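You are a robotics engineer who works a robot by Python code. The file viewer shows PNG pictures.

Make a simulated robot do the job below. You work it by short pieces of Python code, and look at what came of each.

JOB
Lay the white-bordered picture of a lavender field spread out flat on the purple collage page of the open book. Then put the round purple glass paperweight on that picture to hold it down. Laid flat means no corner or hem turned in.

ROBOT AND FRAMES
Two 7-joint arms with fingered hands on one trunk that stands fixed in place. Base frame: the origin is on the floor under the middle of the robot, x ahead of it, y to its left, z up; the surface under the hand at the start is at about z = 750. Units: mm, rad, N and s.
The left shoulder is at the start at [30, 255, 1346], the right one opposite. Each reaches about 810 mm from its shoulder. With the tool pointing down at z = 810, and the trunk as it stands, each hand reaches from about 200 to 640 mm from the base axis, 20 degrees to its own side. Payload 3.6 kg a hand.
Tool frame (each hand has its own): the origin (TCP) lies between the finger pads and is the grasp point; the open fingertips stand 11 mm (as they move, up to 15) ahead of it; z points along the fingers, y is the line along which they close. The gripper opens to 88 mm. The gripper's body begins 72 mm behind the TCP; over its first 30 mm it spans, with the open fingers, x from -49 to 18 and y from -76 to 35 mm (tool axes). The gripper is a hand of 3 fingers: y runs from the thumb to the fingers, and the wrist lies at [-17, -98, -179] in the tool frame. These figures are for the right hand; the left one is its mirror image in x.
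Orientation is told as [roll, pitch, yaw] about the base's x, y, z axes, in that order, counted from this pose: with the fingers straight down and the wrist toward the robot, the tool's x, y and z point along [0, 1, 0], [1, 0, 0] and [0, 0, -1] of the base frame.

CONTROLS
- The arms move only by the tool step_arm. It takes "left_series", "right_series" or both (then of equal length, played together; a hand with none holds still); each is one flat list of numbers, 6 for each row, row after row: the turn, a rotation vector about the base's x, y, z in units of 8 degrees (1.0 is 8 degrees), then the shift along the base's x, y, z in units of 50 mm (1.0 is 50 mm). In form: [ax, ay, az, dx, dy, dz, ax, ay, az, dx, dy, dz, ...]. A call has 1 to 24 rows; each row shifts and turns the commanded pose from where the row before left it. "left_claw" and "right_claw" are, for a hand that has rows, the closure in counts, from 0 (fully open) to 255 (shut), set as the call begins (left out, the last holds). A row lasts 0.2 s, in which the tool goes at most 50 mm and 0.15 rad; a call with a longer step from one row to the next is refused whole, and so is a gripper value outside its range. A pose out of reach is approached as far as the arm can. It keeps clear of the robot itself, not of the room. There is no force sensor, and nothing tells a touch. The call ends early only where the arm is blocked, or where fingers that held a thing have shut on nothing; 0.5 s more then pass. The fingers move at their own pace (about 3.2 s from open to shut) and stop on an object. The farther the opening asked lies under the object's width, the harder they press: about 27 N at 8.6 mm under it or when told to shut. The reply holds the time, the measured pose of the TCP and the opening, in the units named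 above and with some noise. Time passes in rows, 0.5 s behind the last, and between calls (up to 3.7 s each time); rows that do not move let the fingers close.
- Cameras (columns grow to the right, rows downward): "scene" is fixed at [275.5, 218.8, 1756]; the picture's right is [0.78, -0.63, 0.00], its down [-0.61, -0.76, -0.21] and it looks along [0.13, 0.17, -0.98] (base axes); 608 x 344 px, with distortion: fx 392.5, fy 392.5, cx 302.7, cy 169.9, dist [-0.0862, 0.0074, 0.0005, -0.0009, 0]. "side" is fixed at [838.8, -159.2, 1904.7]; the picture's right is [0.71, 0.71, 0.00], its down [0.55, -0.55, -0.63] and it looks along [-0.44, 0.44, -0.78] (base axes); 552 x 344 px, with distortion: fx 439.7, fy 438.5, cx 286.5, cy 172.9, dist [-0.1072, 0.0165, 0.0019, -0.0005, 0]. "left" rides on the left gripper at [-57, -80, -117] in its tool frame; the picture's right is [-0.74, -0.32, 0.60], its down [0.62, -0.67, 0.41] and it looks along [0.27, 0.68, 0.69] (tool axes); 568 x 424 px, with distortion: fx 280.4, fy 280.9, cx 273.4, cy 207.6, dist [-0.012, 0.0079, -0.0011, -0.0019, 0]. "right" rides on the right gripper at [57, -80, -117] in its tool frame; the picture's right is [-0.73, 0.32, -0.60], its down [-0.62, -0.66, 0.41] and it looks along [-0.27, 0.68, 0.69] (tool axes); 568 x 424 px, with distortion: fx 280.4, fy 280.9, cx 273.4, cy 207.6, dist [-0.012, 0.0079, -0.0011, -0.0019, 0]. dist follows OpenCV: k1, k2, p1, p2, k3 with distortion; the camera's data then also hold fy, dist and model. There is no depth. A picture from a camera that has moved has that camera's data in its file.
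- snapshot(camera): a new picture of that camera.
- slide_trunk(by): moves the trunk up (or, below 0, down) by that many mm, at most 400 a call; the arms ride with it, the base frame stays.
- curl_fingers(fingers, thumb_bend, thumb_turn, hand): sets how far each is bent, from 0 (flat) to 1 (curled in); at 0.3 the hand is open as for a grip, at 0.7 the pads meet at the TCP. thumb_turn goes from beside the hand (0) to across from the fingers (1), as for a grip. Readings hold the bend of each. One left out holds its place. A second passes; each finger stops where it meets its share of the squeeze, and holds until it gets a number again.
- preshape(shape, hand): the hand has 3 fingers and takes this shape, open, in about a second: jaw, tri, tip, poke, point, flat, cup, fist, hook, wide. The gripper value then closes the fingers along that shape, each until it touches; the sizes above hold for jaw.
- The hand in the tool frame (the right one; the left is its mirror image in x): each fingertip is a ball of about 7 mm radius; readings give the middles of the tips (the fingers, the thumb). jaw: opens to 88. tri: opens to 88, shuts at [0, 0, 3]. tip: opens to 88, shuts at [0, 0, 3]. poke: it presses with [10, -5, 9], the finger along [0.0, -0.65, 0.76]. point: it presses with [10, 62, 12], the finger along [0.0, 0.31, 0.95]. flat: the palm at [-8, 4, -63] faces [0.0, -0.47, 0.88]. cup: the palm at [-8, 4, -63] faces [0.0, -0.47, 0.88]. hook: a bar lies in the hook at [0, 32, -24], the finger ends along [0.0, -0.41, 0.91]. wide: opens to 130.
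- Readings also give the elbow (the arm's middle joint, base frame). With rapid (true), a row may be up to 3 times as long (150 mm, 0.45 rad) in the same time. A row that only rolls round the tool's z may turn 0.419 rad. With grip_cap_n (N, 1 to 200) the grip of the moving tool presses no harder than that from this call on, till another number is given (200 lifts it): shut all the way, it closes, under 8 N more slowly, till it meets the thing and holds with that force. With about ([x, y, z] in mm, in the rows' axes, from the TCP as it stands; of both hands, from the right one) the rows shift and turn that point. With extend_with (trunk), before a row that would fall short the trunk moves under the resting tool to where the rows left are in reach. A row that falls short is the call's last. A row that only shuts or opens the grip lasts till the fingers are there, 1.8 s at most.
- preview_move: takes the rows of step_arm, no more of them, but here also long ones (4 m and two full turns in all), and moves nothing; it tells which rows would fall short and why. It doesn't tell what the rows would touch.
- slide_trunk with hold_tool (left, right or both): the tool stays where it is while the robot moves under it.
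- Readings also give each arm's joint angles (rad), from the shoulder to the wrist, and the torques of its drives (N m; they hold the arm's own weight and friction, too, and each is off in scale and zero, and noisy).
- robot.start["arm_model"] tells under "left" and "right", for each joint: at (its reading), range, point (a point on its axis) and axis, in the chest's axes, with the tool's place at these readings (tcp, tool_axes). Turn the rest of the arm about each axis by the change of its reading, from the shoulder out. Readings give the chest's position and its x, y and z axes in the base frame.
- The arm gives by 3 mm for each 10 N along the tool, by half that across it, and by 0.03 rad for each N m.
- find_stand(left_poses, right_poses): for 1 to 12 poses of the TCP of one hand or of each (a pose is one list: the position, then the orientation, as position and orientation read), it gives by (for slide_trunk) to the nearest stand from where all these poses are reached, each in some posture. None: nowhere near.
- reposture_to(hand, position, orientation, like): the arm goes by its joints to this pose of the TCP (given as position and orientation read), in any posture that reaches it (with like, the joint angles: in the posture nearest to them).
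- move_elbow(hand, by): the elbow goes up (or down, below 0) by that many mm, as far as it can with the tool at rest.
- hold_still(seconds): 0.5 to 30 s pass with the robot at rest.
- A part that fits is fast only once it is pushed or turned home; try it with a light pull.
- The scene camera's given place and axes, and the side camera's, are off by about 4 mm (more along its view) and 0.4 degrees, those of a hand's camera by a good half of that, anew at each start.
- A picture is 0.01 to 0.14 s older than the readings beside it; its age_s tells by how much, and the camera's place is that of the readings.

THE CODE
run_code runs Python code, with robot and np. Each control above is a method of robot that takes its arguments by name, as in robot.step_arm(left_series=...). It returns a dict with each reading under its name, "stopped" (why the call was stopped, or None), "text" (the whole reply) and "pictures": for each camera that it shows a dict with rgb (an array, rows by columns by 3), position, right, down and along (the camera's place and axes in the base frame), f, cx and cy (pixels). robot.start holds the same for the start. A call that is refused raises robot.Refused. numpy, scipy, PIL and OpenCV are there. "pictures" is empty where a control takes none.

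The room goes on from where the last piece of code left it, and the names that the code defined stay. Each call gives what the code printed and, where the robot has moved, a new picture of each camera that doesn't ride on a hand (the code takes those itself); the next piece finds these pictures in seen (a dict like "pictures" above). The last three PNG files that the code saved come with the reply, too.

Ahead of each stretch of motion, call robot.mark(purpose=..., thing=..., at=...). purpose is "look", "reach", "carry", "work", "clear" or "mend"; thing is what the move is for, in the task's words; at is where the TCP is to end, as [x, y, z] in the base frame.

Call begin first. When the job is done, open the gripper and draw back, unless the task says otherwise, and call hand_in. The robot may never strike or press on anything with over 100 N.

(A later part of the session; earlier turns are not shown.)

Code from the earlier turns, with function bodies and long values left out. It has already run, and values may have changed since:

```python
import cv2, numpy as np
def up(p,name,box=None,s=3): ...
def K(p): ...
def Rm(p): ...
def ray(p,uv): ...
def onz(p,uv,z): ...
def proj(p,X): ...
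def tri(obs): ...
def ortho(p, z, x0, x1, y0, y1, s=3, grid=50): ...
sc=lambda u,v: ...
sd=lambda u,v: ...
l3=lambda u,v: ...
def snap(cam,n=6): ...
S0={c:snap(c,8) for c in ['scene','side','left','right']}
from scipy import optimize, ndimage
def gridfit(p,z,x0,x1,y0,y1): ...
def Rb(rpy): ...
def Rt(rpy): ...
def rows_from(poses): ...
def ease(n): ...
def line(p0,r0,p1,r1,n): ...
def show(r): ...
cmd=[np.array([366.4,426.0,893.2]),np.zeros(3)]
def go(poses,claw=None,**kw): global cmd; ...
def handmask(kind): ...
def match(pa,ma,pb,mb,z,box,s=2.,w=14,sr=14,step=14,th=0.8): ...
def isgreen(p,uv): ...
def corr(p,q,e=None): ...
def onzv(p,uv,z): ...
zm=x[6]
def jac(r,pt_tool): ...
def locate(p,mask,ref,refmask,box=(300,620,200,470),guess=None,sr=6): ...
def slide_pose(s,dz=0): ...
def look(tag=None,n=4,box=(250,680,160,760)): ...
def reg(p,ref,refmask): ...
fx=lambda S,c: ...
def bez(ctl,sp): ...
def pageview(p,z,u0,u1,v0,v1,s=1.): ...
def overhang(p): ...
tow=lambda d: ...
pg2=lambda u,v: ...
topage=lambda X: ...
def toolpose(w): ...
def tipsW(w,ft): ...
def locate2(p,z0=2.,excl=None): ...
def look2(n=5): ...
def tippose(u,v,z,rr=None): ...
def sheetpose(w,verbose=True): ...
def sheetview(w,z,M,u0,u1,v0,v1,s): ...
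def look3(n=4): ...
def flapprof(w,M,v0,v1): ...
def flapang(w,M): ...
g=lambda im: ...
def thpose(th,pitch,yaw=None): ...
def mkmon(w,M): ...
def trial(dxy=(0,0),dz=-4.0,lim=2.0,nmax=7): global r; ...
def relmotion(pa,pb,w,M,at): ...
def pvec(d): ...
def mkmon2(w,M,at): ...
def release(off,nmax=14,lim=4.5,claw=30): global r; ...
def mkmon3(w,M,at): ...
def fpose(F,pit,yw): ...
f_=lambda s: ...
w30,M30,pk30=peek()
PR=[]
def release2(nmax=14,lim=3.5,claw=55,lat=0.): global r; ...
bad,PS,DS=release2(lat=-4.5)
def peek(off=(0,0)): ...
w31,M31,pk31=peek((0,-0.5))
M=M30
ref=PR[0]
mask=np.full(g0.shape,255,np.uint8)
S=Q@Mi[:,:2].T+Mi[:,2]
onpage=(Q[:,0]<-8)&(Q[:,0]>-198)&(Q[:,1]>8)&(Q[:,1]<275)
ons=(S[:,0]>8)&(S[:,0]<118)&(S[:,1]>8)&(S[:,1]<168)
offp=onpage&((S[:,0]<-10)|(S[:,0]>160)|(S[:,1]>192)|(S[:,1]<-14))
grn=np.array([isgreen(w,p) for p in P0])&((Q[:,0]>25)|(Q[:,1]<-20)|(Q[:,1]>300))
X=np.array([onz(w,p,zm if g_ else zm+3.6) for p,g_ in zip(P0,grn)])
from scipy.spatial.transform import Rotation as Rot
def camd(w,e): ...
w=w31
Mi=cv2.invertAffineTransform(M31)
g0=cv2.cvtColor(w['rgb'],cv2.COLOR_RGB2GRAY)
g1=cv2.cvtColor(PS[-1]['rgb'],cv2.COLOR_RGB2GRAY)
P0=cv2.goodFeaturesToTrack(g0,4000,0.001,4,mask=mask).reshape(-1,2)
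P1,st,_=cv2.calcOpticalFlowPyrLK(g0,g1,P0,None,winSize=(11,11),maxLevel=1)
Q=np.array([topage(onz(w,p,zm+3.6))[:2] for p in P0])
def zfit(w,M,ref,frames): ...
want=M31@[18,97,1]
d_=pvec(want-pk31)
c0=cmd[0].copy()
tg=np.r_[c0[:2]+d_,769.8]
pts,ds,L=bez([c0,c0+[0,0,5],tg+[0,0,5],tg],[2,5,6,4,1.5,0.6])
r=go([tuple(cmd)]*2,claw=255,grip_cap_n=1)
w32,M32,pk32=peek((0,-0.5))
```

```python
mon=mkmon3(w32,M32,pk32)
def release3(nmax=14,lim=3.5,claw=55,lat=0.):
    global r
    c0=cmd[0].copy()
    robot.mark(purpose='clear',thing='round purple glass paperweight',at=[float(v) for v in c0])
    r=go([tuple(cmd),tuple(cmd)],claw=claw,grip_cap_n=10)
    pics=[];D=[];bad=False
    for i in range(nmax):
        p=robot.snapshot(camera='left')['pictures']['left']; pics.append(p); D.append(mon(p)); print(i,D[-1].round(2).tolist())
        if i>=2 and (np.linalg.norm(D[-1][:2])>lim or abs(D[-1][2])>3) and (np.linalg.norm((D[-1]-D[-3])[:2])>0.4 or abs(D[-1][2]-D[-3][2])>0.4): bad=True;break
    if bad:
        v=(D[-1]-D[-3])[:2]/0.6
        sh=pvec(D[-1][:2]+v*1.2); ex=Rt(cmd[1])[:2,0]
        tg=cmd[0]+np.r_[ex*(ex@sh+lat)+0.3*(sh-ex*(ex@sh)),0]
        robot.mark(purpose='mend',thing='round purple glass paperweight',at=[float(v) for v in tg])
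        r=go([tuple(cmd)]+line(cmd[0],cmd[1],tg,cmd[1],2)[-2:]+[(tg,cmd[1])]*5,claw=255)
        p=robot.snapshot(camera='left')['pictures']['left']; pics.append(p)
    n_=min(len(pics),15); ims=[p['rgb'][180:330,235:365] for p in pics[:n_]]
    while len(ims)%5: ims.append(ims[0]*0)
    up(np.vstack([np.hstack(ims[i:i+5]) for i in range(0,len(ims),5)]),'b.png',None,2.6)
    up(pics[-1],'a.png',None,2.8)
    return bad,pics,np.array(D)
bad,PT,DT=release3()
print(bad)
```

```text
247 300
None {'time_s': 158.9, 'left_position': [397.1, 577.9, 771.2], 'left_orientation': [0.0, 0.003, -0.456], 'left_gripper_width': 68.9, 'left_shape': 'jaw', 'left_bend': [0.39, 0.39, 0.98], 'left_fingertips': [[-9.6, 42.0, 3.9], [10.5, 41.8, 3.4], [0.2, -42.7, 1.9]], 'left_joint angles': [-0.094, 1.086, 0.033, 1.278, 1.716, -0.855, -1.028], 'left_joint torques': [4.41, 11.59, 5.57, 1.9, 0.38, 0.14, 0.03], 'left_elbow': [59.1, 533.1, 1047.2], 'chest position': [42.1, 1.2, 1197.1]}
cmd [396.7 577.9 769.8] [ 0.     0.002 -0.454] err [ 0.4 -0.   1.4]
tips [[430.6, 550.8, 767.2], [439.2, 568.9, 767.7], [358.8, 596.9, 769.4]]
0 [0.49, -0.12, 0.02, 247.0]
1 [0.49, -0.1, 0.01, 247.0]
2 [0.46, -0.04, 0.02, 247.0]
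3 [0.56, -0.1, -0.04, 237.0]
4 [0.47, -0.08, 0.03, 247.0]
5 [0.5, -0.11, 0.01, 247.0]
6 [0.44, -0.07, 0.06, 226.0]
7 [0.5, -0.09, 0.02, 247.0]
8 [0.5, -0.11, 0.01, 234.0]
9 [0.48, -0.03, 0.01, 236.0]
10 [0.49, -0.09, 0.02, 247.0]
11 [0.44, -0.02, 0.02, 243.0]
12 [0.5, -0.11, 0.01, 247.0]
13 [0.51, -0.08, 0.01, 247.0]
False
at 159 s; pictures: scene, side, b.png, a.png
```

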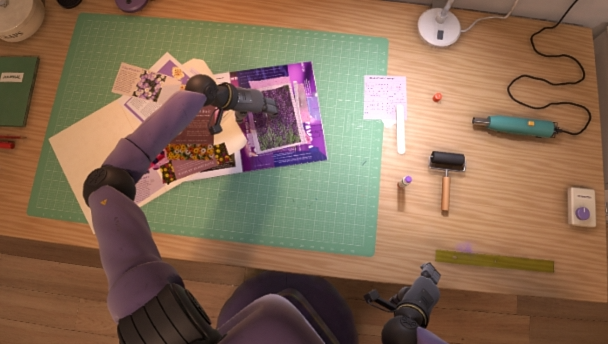

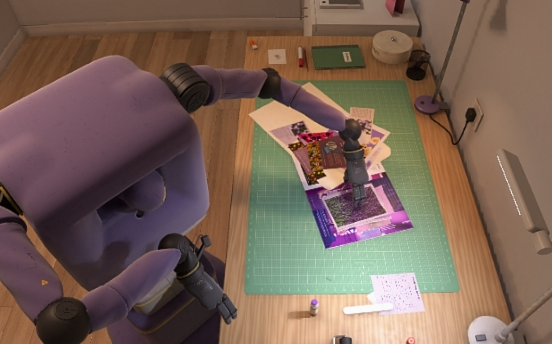

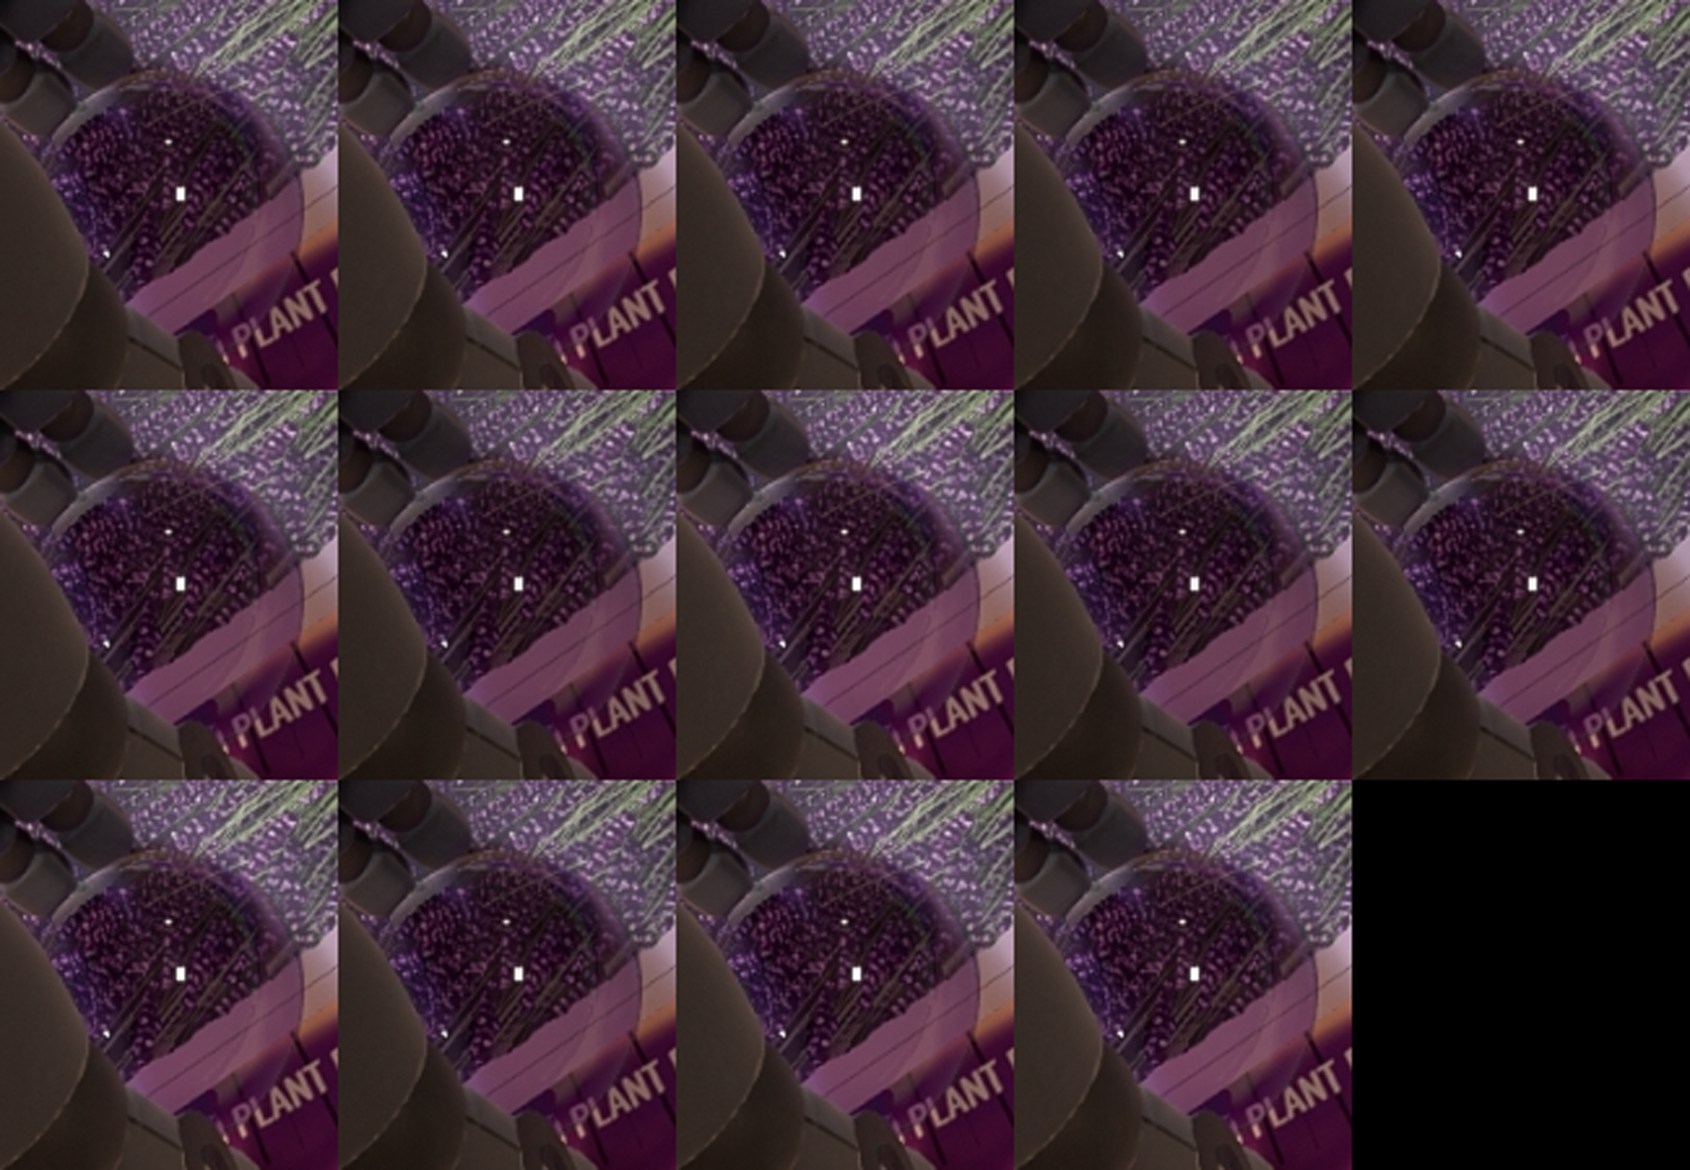

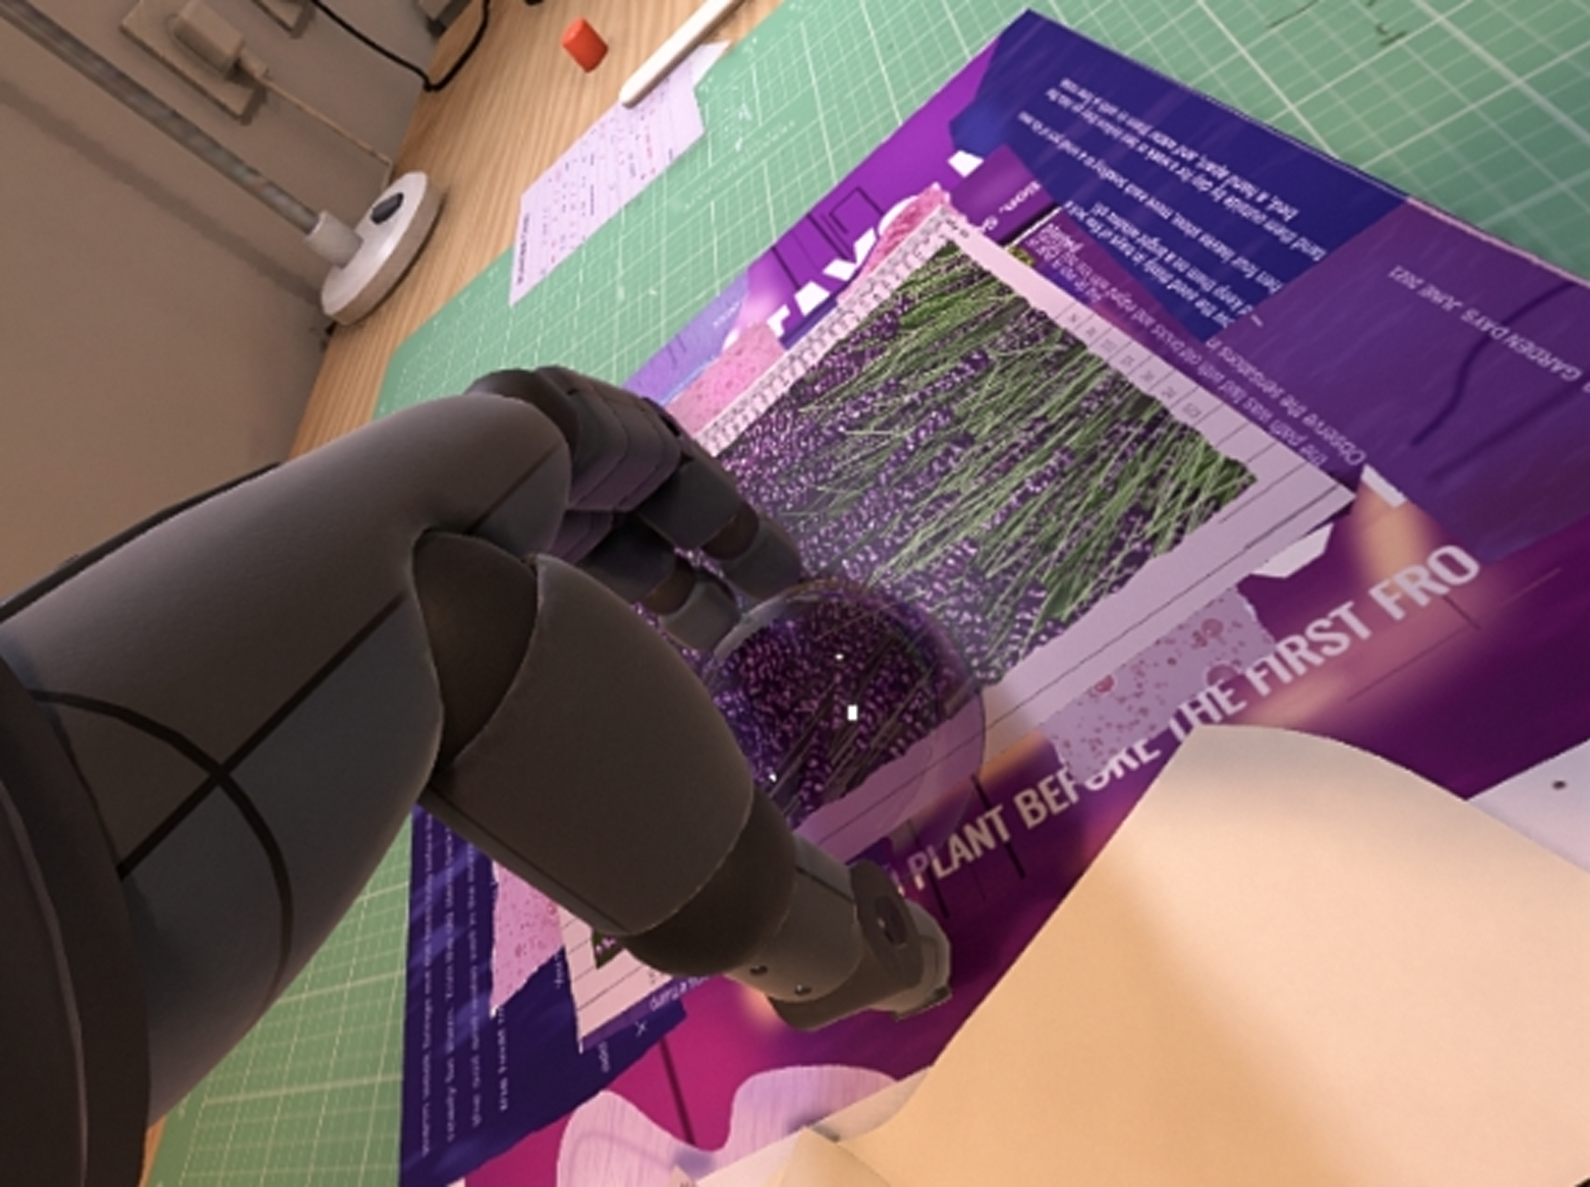

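```python
for s_ in (1.5,3):
    h_=robot.hold_still(seconds=s_)
    p=robot.snapshot(camera='left')['pictures']['left']; d=mon(p); print(h_['time_s'],d.round(2).tolist())
    if np.linalg.norm(d[:2])>2.5: break
up(p,'a.png',None,2.8)
```

```text
160.4 [0.49, -0.09, 0.02, 247.0]
163.4 [0.5, -0.11, 0.01, 247.0]
at 163 s; pictures: scene, side, a.png
```

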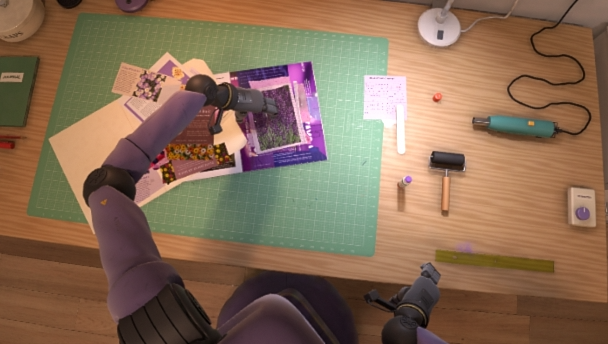

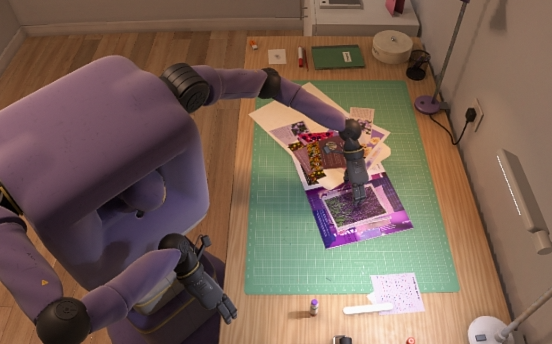

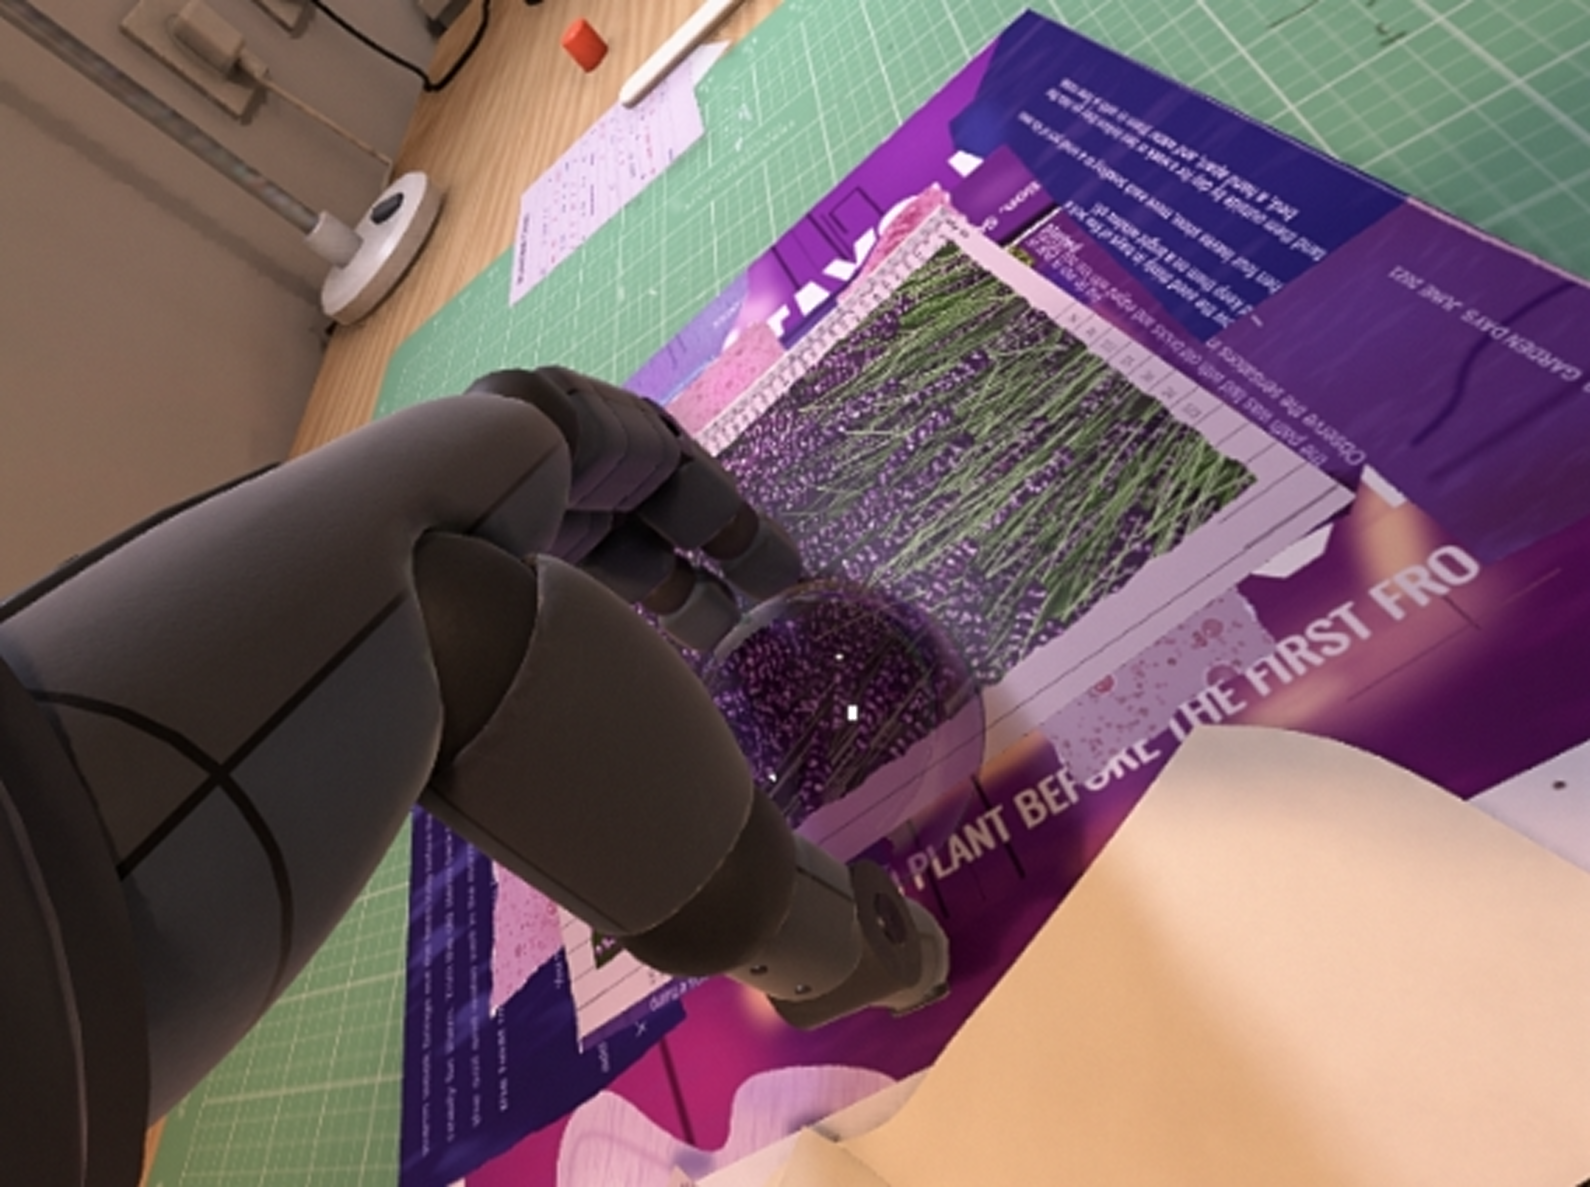

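```python
c0=cmd[0].copy(); r0=cmd[1].copy(); tg=np.array([330,470,900.]); r1=np.array([0,0,0.1])
robot.mark(purpose='clear',thing='round purple glass paperweight',at=tg.tolist())
c1=c0+[0,0,26]
pts,ds,L=bez([c1,c1+[0,0,60],tg+[25,45,-15],tg],[22,28,32,32,28,20,11,4])
poses=[tuple(cmd),(c0+[0,0,3],r0),(c0+[0,0,11],r0),(c1,r0)]+[(p_,r0+(r1-r0)*max(0,(d_-0.1)/0.9)) for p_,d_ in zip(pts,ds)]
pv=robot.preview_move(left_series=rows_from(poses)); print(pv['text'][:60])
if pv['text'].startswith('every row'):
    r=go(poses,claw=0)
    T33=look2(1)
    w33=locate2(T33['left']); M33=sheetpose(w33)[2]
```

```text
every row is in reach
left fingertips at the last pose, as n
None {'time_s': 165.9, 'left_position': [329.9, 470.2, 901.0], 'left_orientation': [0.004, 0.002, 0.103], 'left_gripper_width': 83.0, 'left_shape': 'jaw', 'left_bend': [0.3, 0.34, 0.97], 'left_fingertips': [[-9.6, 51.3, 4.5], [10.4, 50.9, 4.0], [0.2, -52.1, 1.4]], 'left_joint angles': [-0.791, 0.941, 0.74, 2.299, 0.88, -1.038, 0.403], 'left_joint torques': [-0.07, 5.35, 5.66, 2.82, -0.03, 0.29, 0.04], 'left_elbow': [-59.6, 519.3, 1074.3], 'chest position': [41.1, 1.3, 1196.2]}
cmd [330. 470. 900.] [0.  0.  0.1] err [-0.1  0.2  1. ]
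tips [[381.9, 465.9, 896.4], [379.5, 485.8, 896.9], [278.1, 465.0, 899.7]]
550 [ 0.0028 -0.0015  0.0001 -0.6981 -0.352   1.1981] 0.08
n 70 centre [-121.22  138.1 ] deg 3.61 scale 0.9973
at 166 s; pictures: scene, side, a.png, b.png
```

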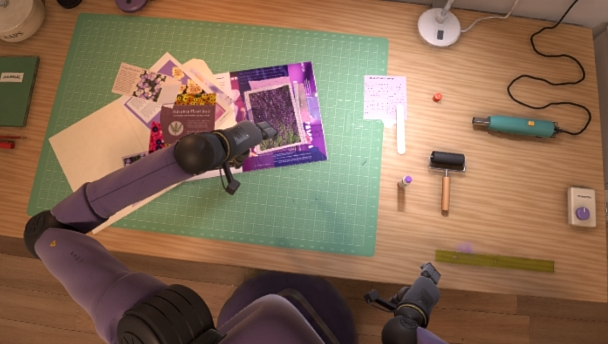

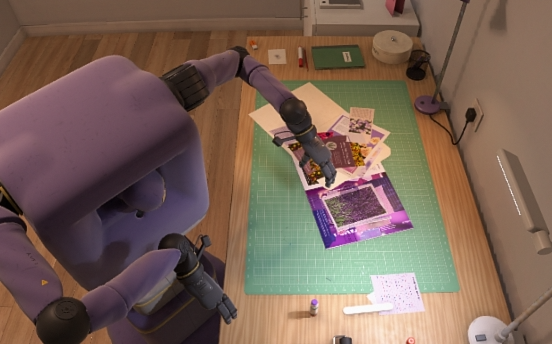

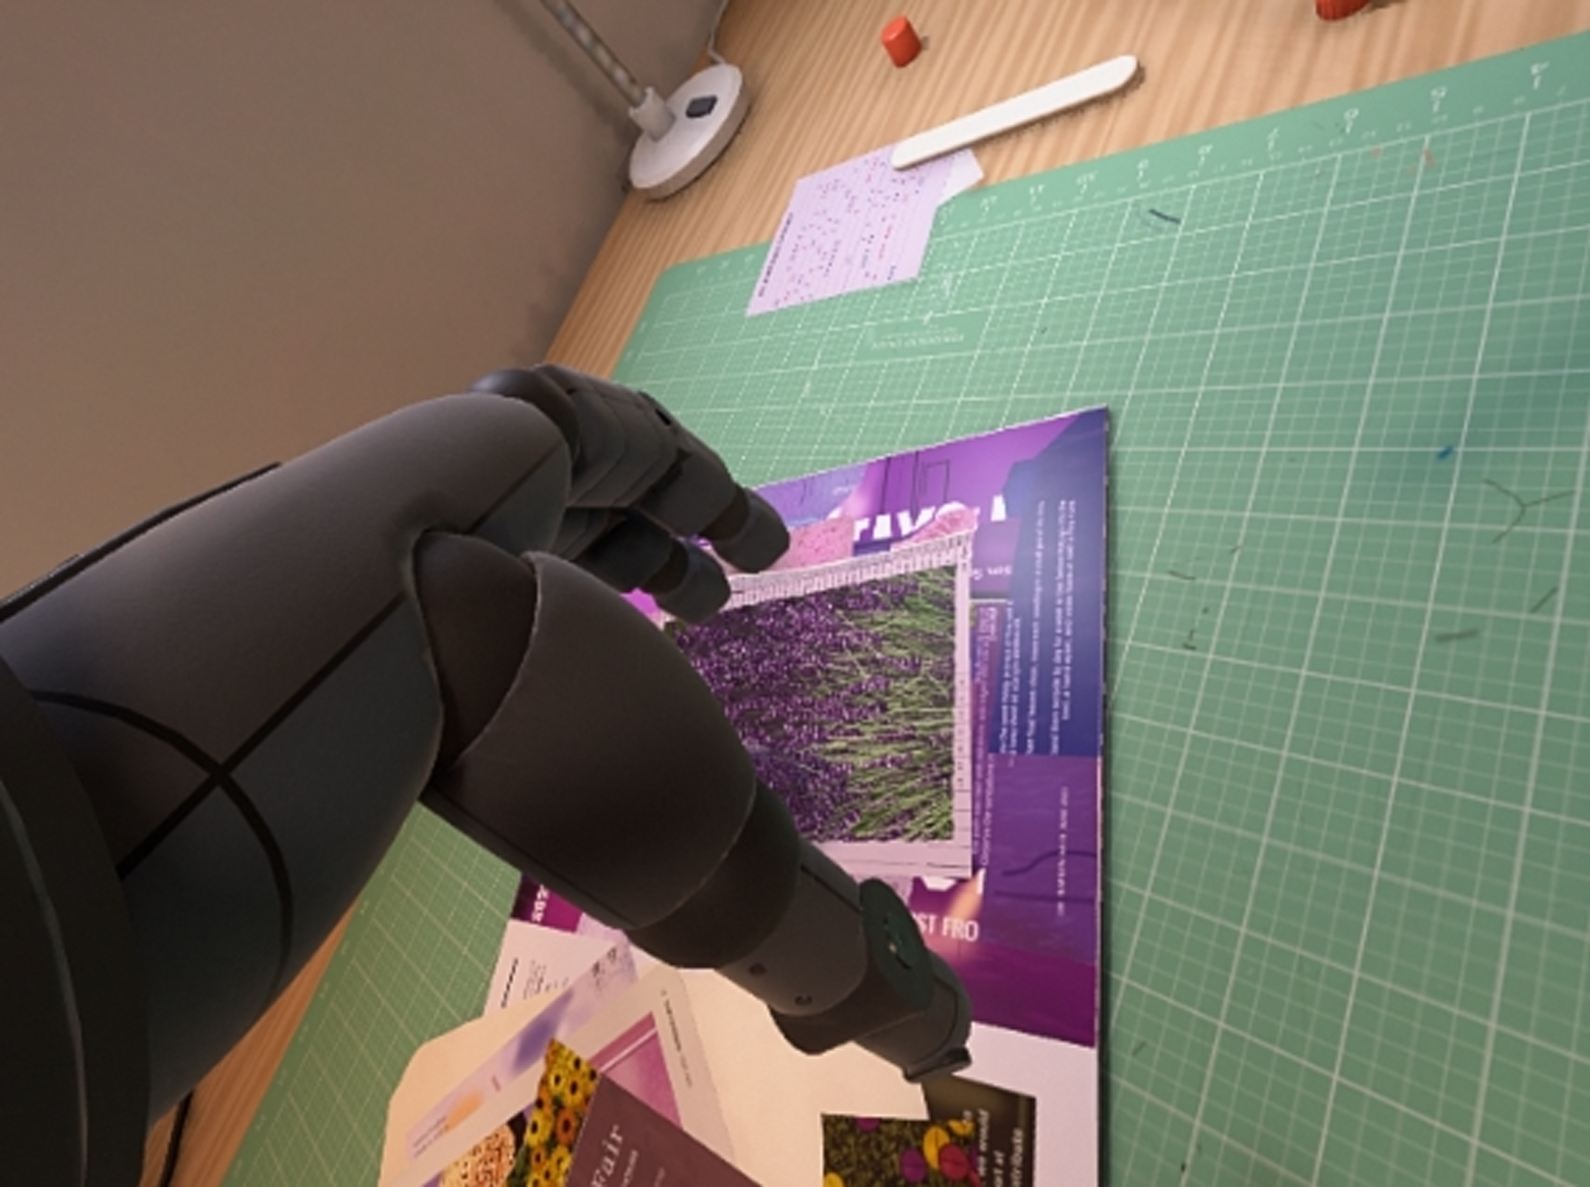

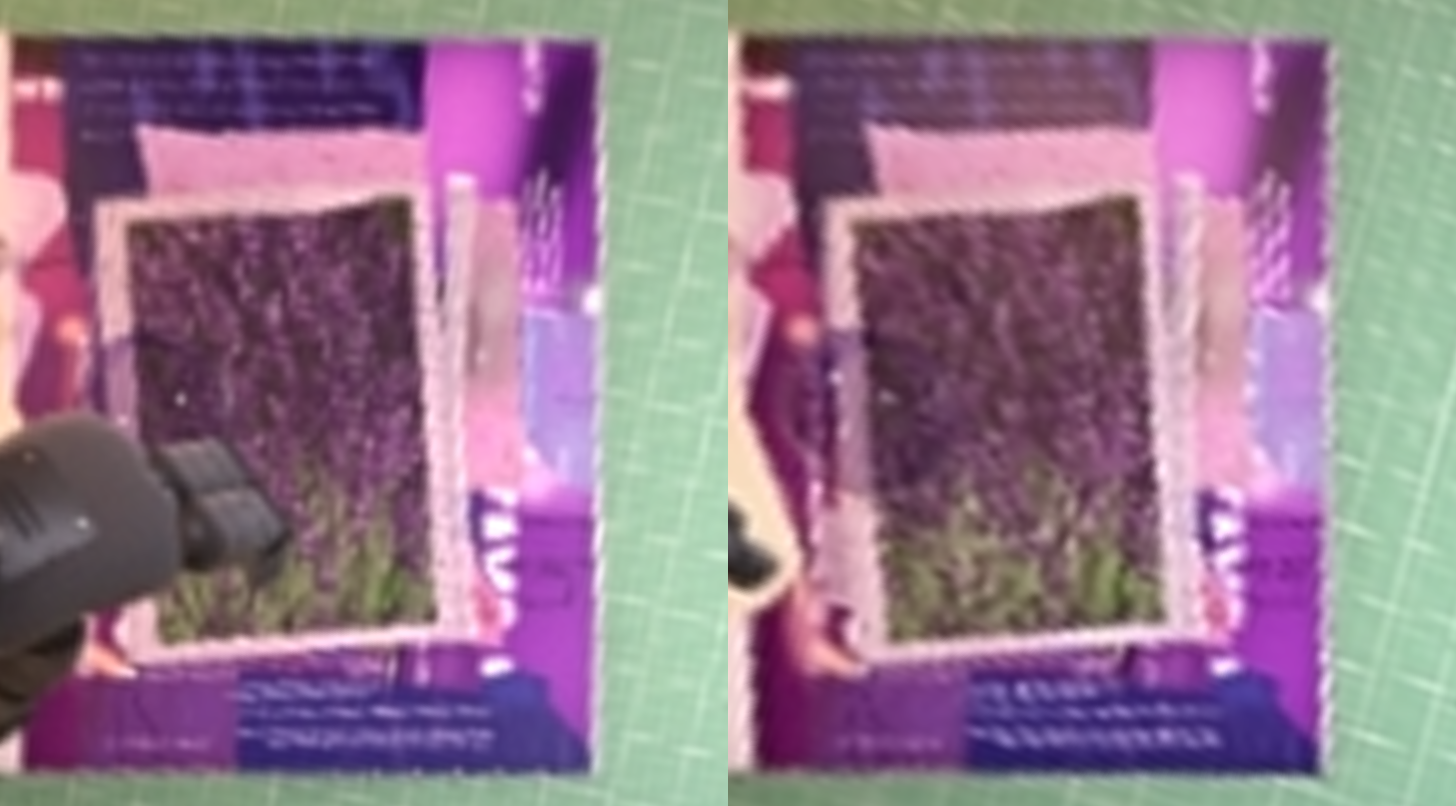

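```python
h_=robot.hold_still(seconds=4)
T34={c:snap(c,2) for c in ('left','scene','side')}
w34=locate2(T34['left']); M34=sheetpose(w34)[2]; print(h_['time_s'],h_['left_gripper_width'],h_['right_gripper_width'])
for s_ in ((0,0),(0,178),(145,179),(136,0)): print(s_,(M34@np.r_[s_,1]).round(1))
up(np.vstack([S0['scene']['rgb'],T34['scene']['rgb']]),'a.png',None,2.2)
up(np.vstack([S0['side']['rgb'][:,200:520],T34['side']['rgb'][:,200:520]]),'b.png',None,2.2)
```

```text
554 [ 0.0015 -0.0015  0.     -0.4834 -0.8497  0.4044] 0.08
n 78 centre [-121.32  138.17] deg 3.69 scale 0.9984
169.9 83.0 87.7
(0, 0) [-181.4   45.3]
(0, 178) [-192.8  222.6]
(145, 179) [-48.4 232.9]
(136, 0) [-45.9  54. ]
at 170 s; pictures: scene, side, a.png, b.png
```

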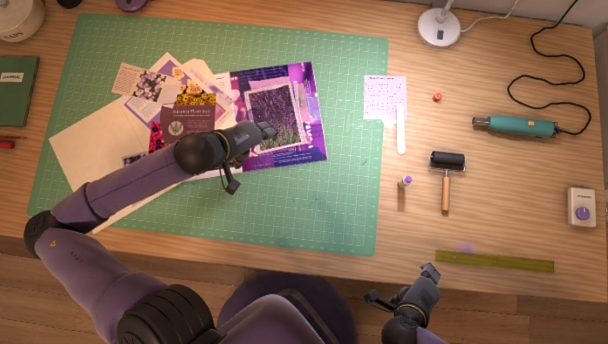

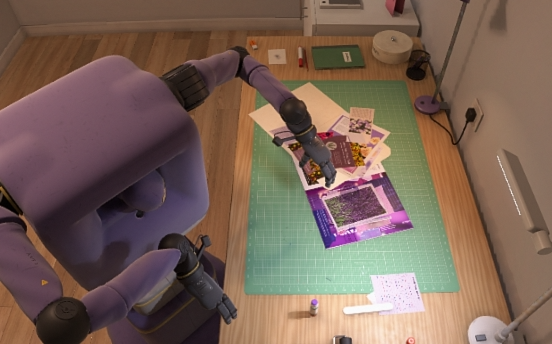

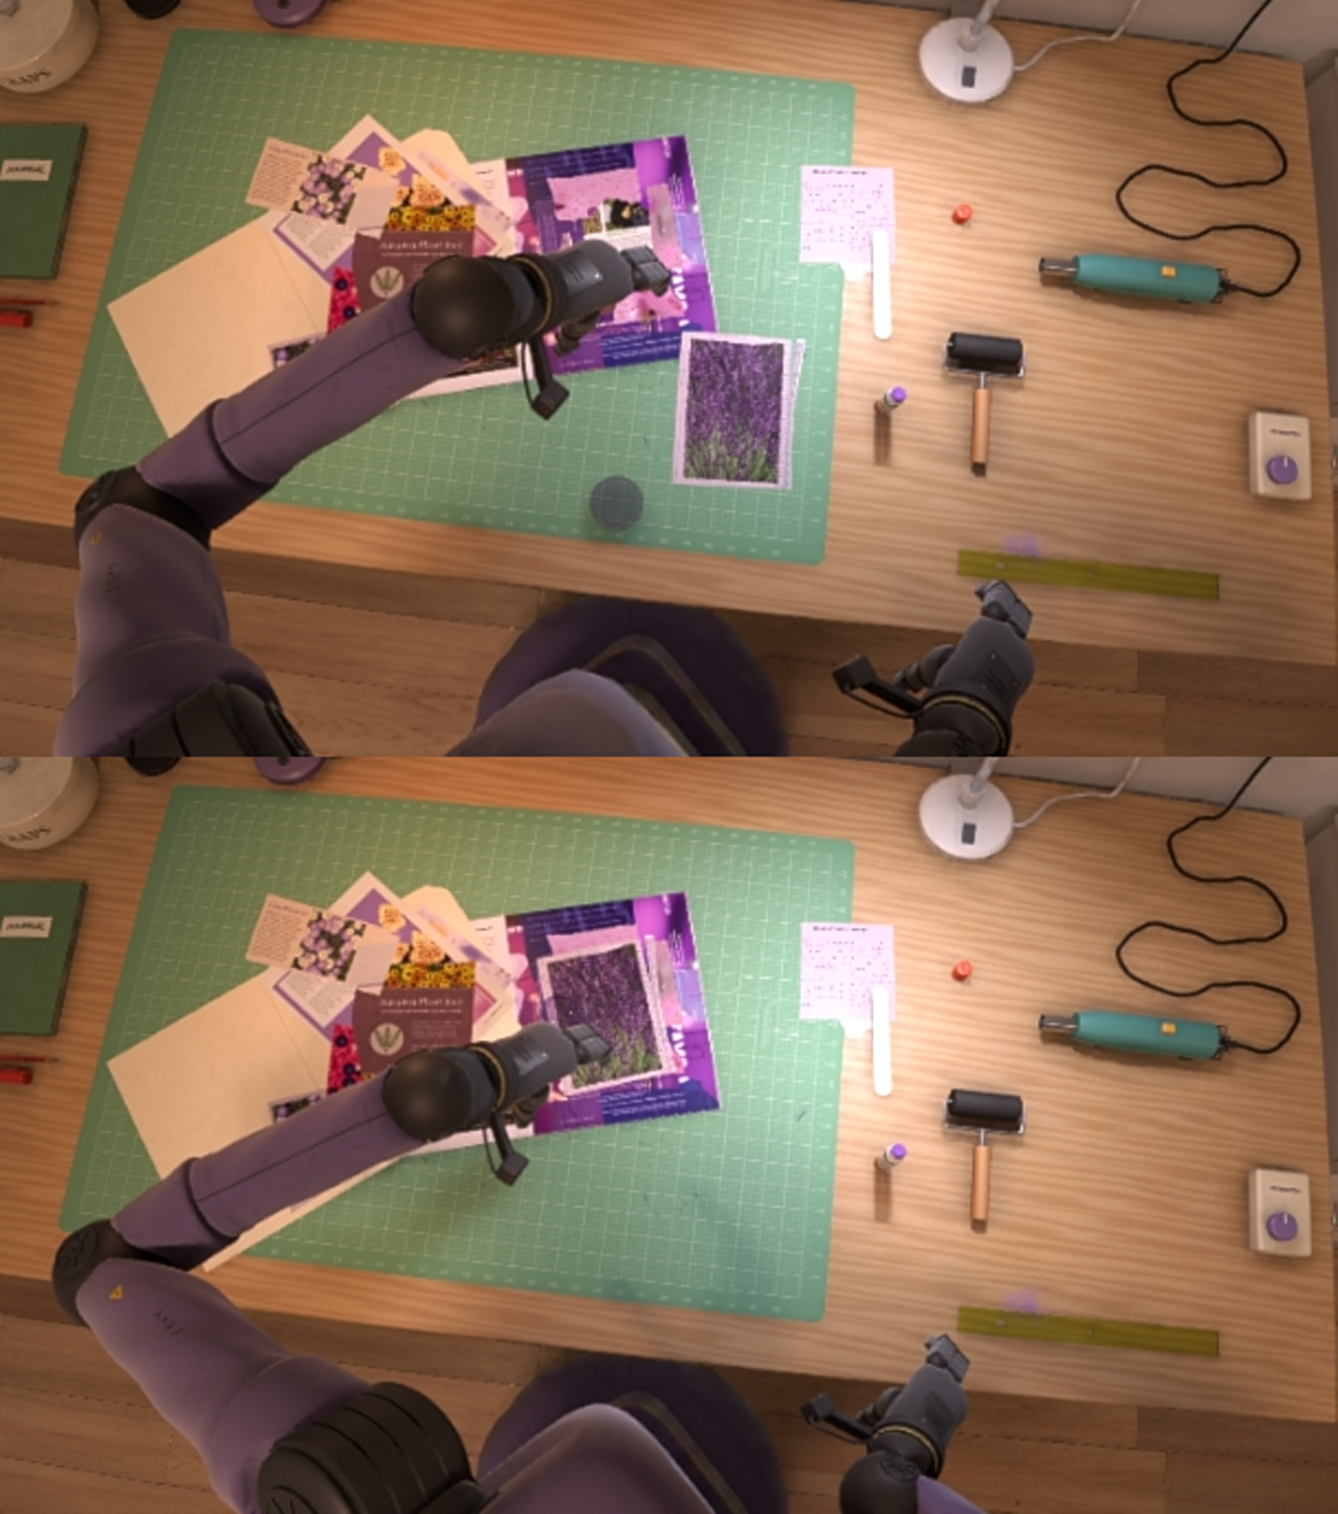

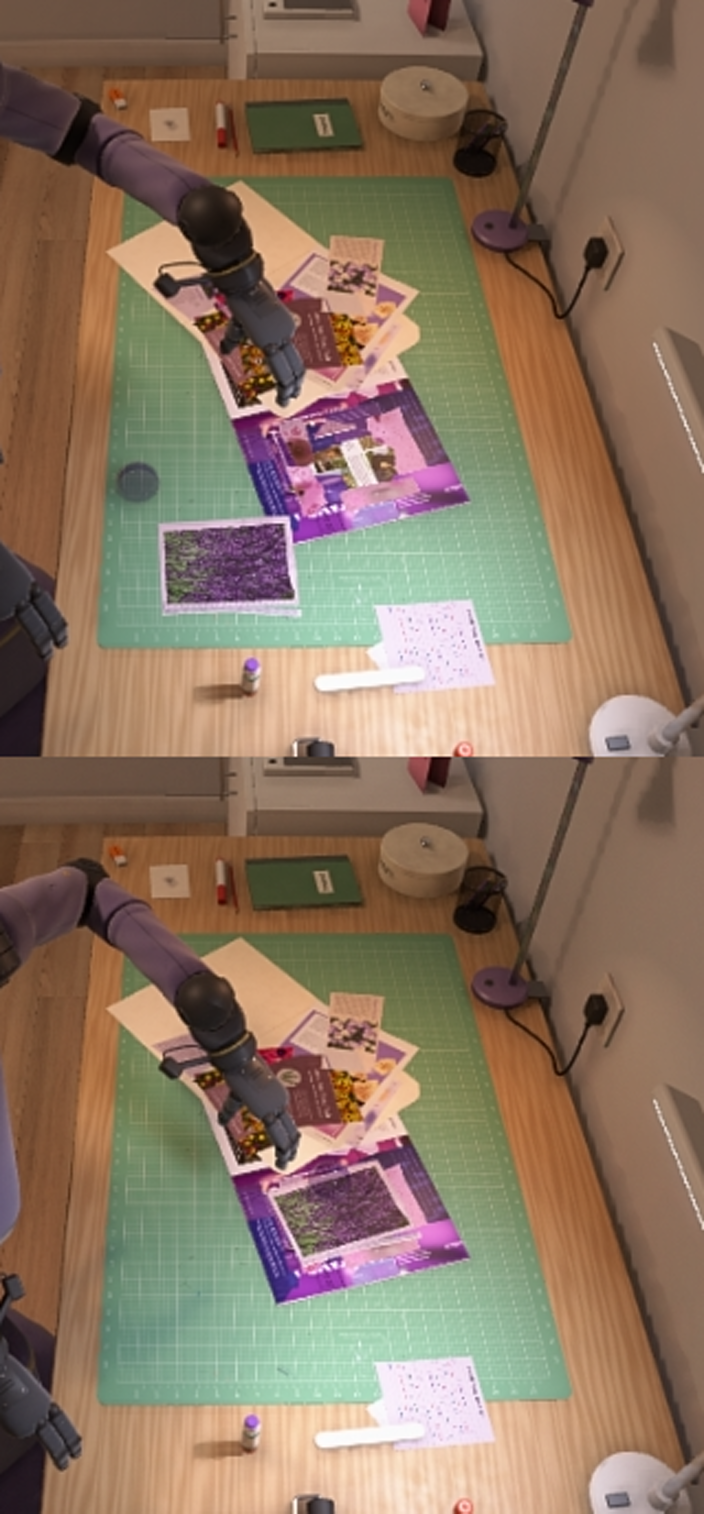

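Request:
hand_in()

```text
Handed in.
```

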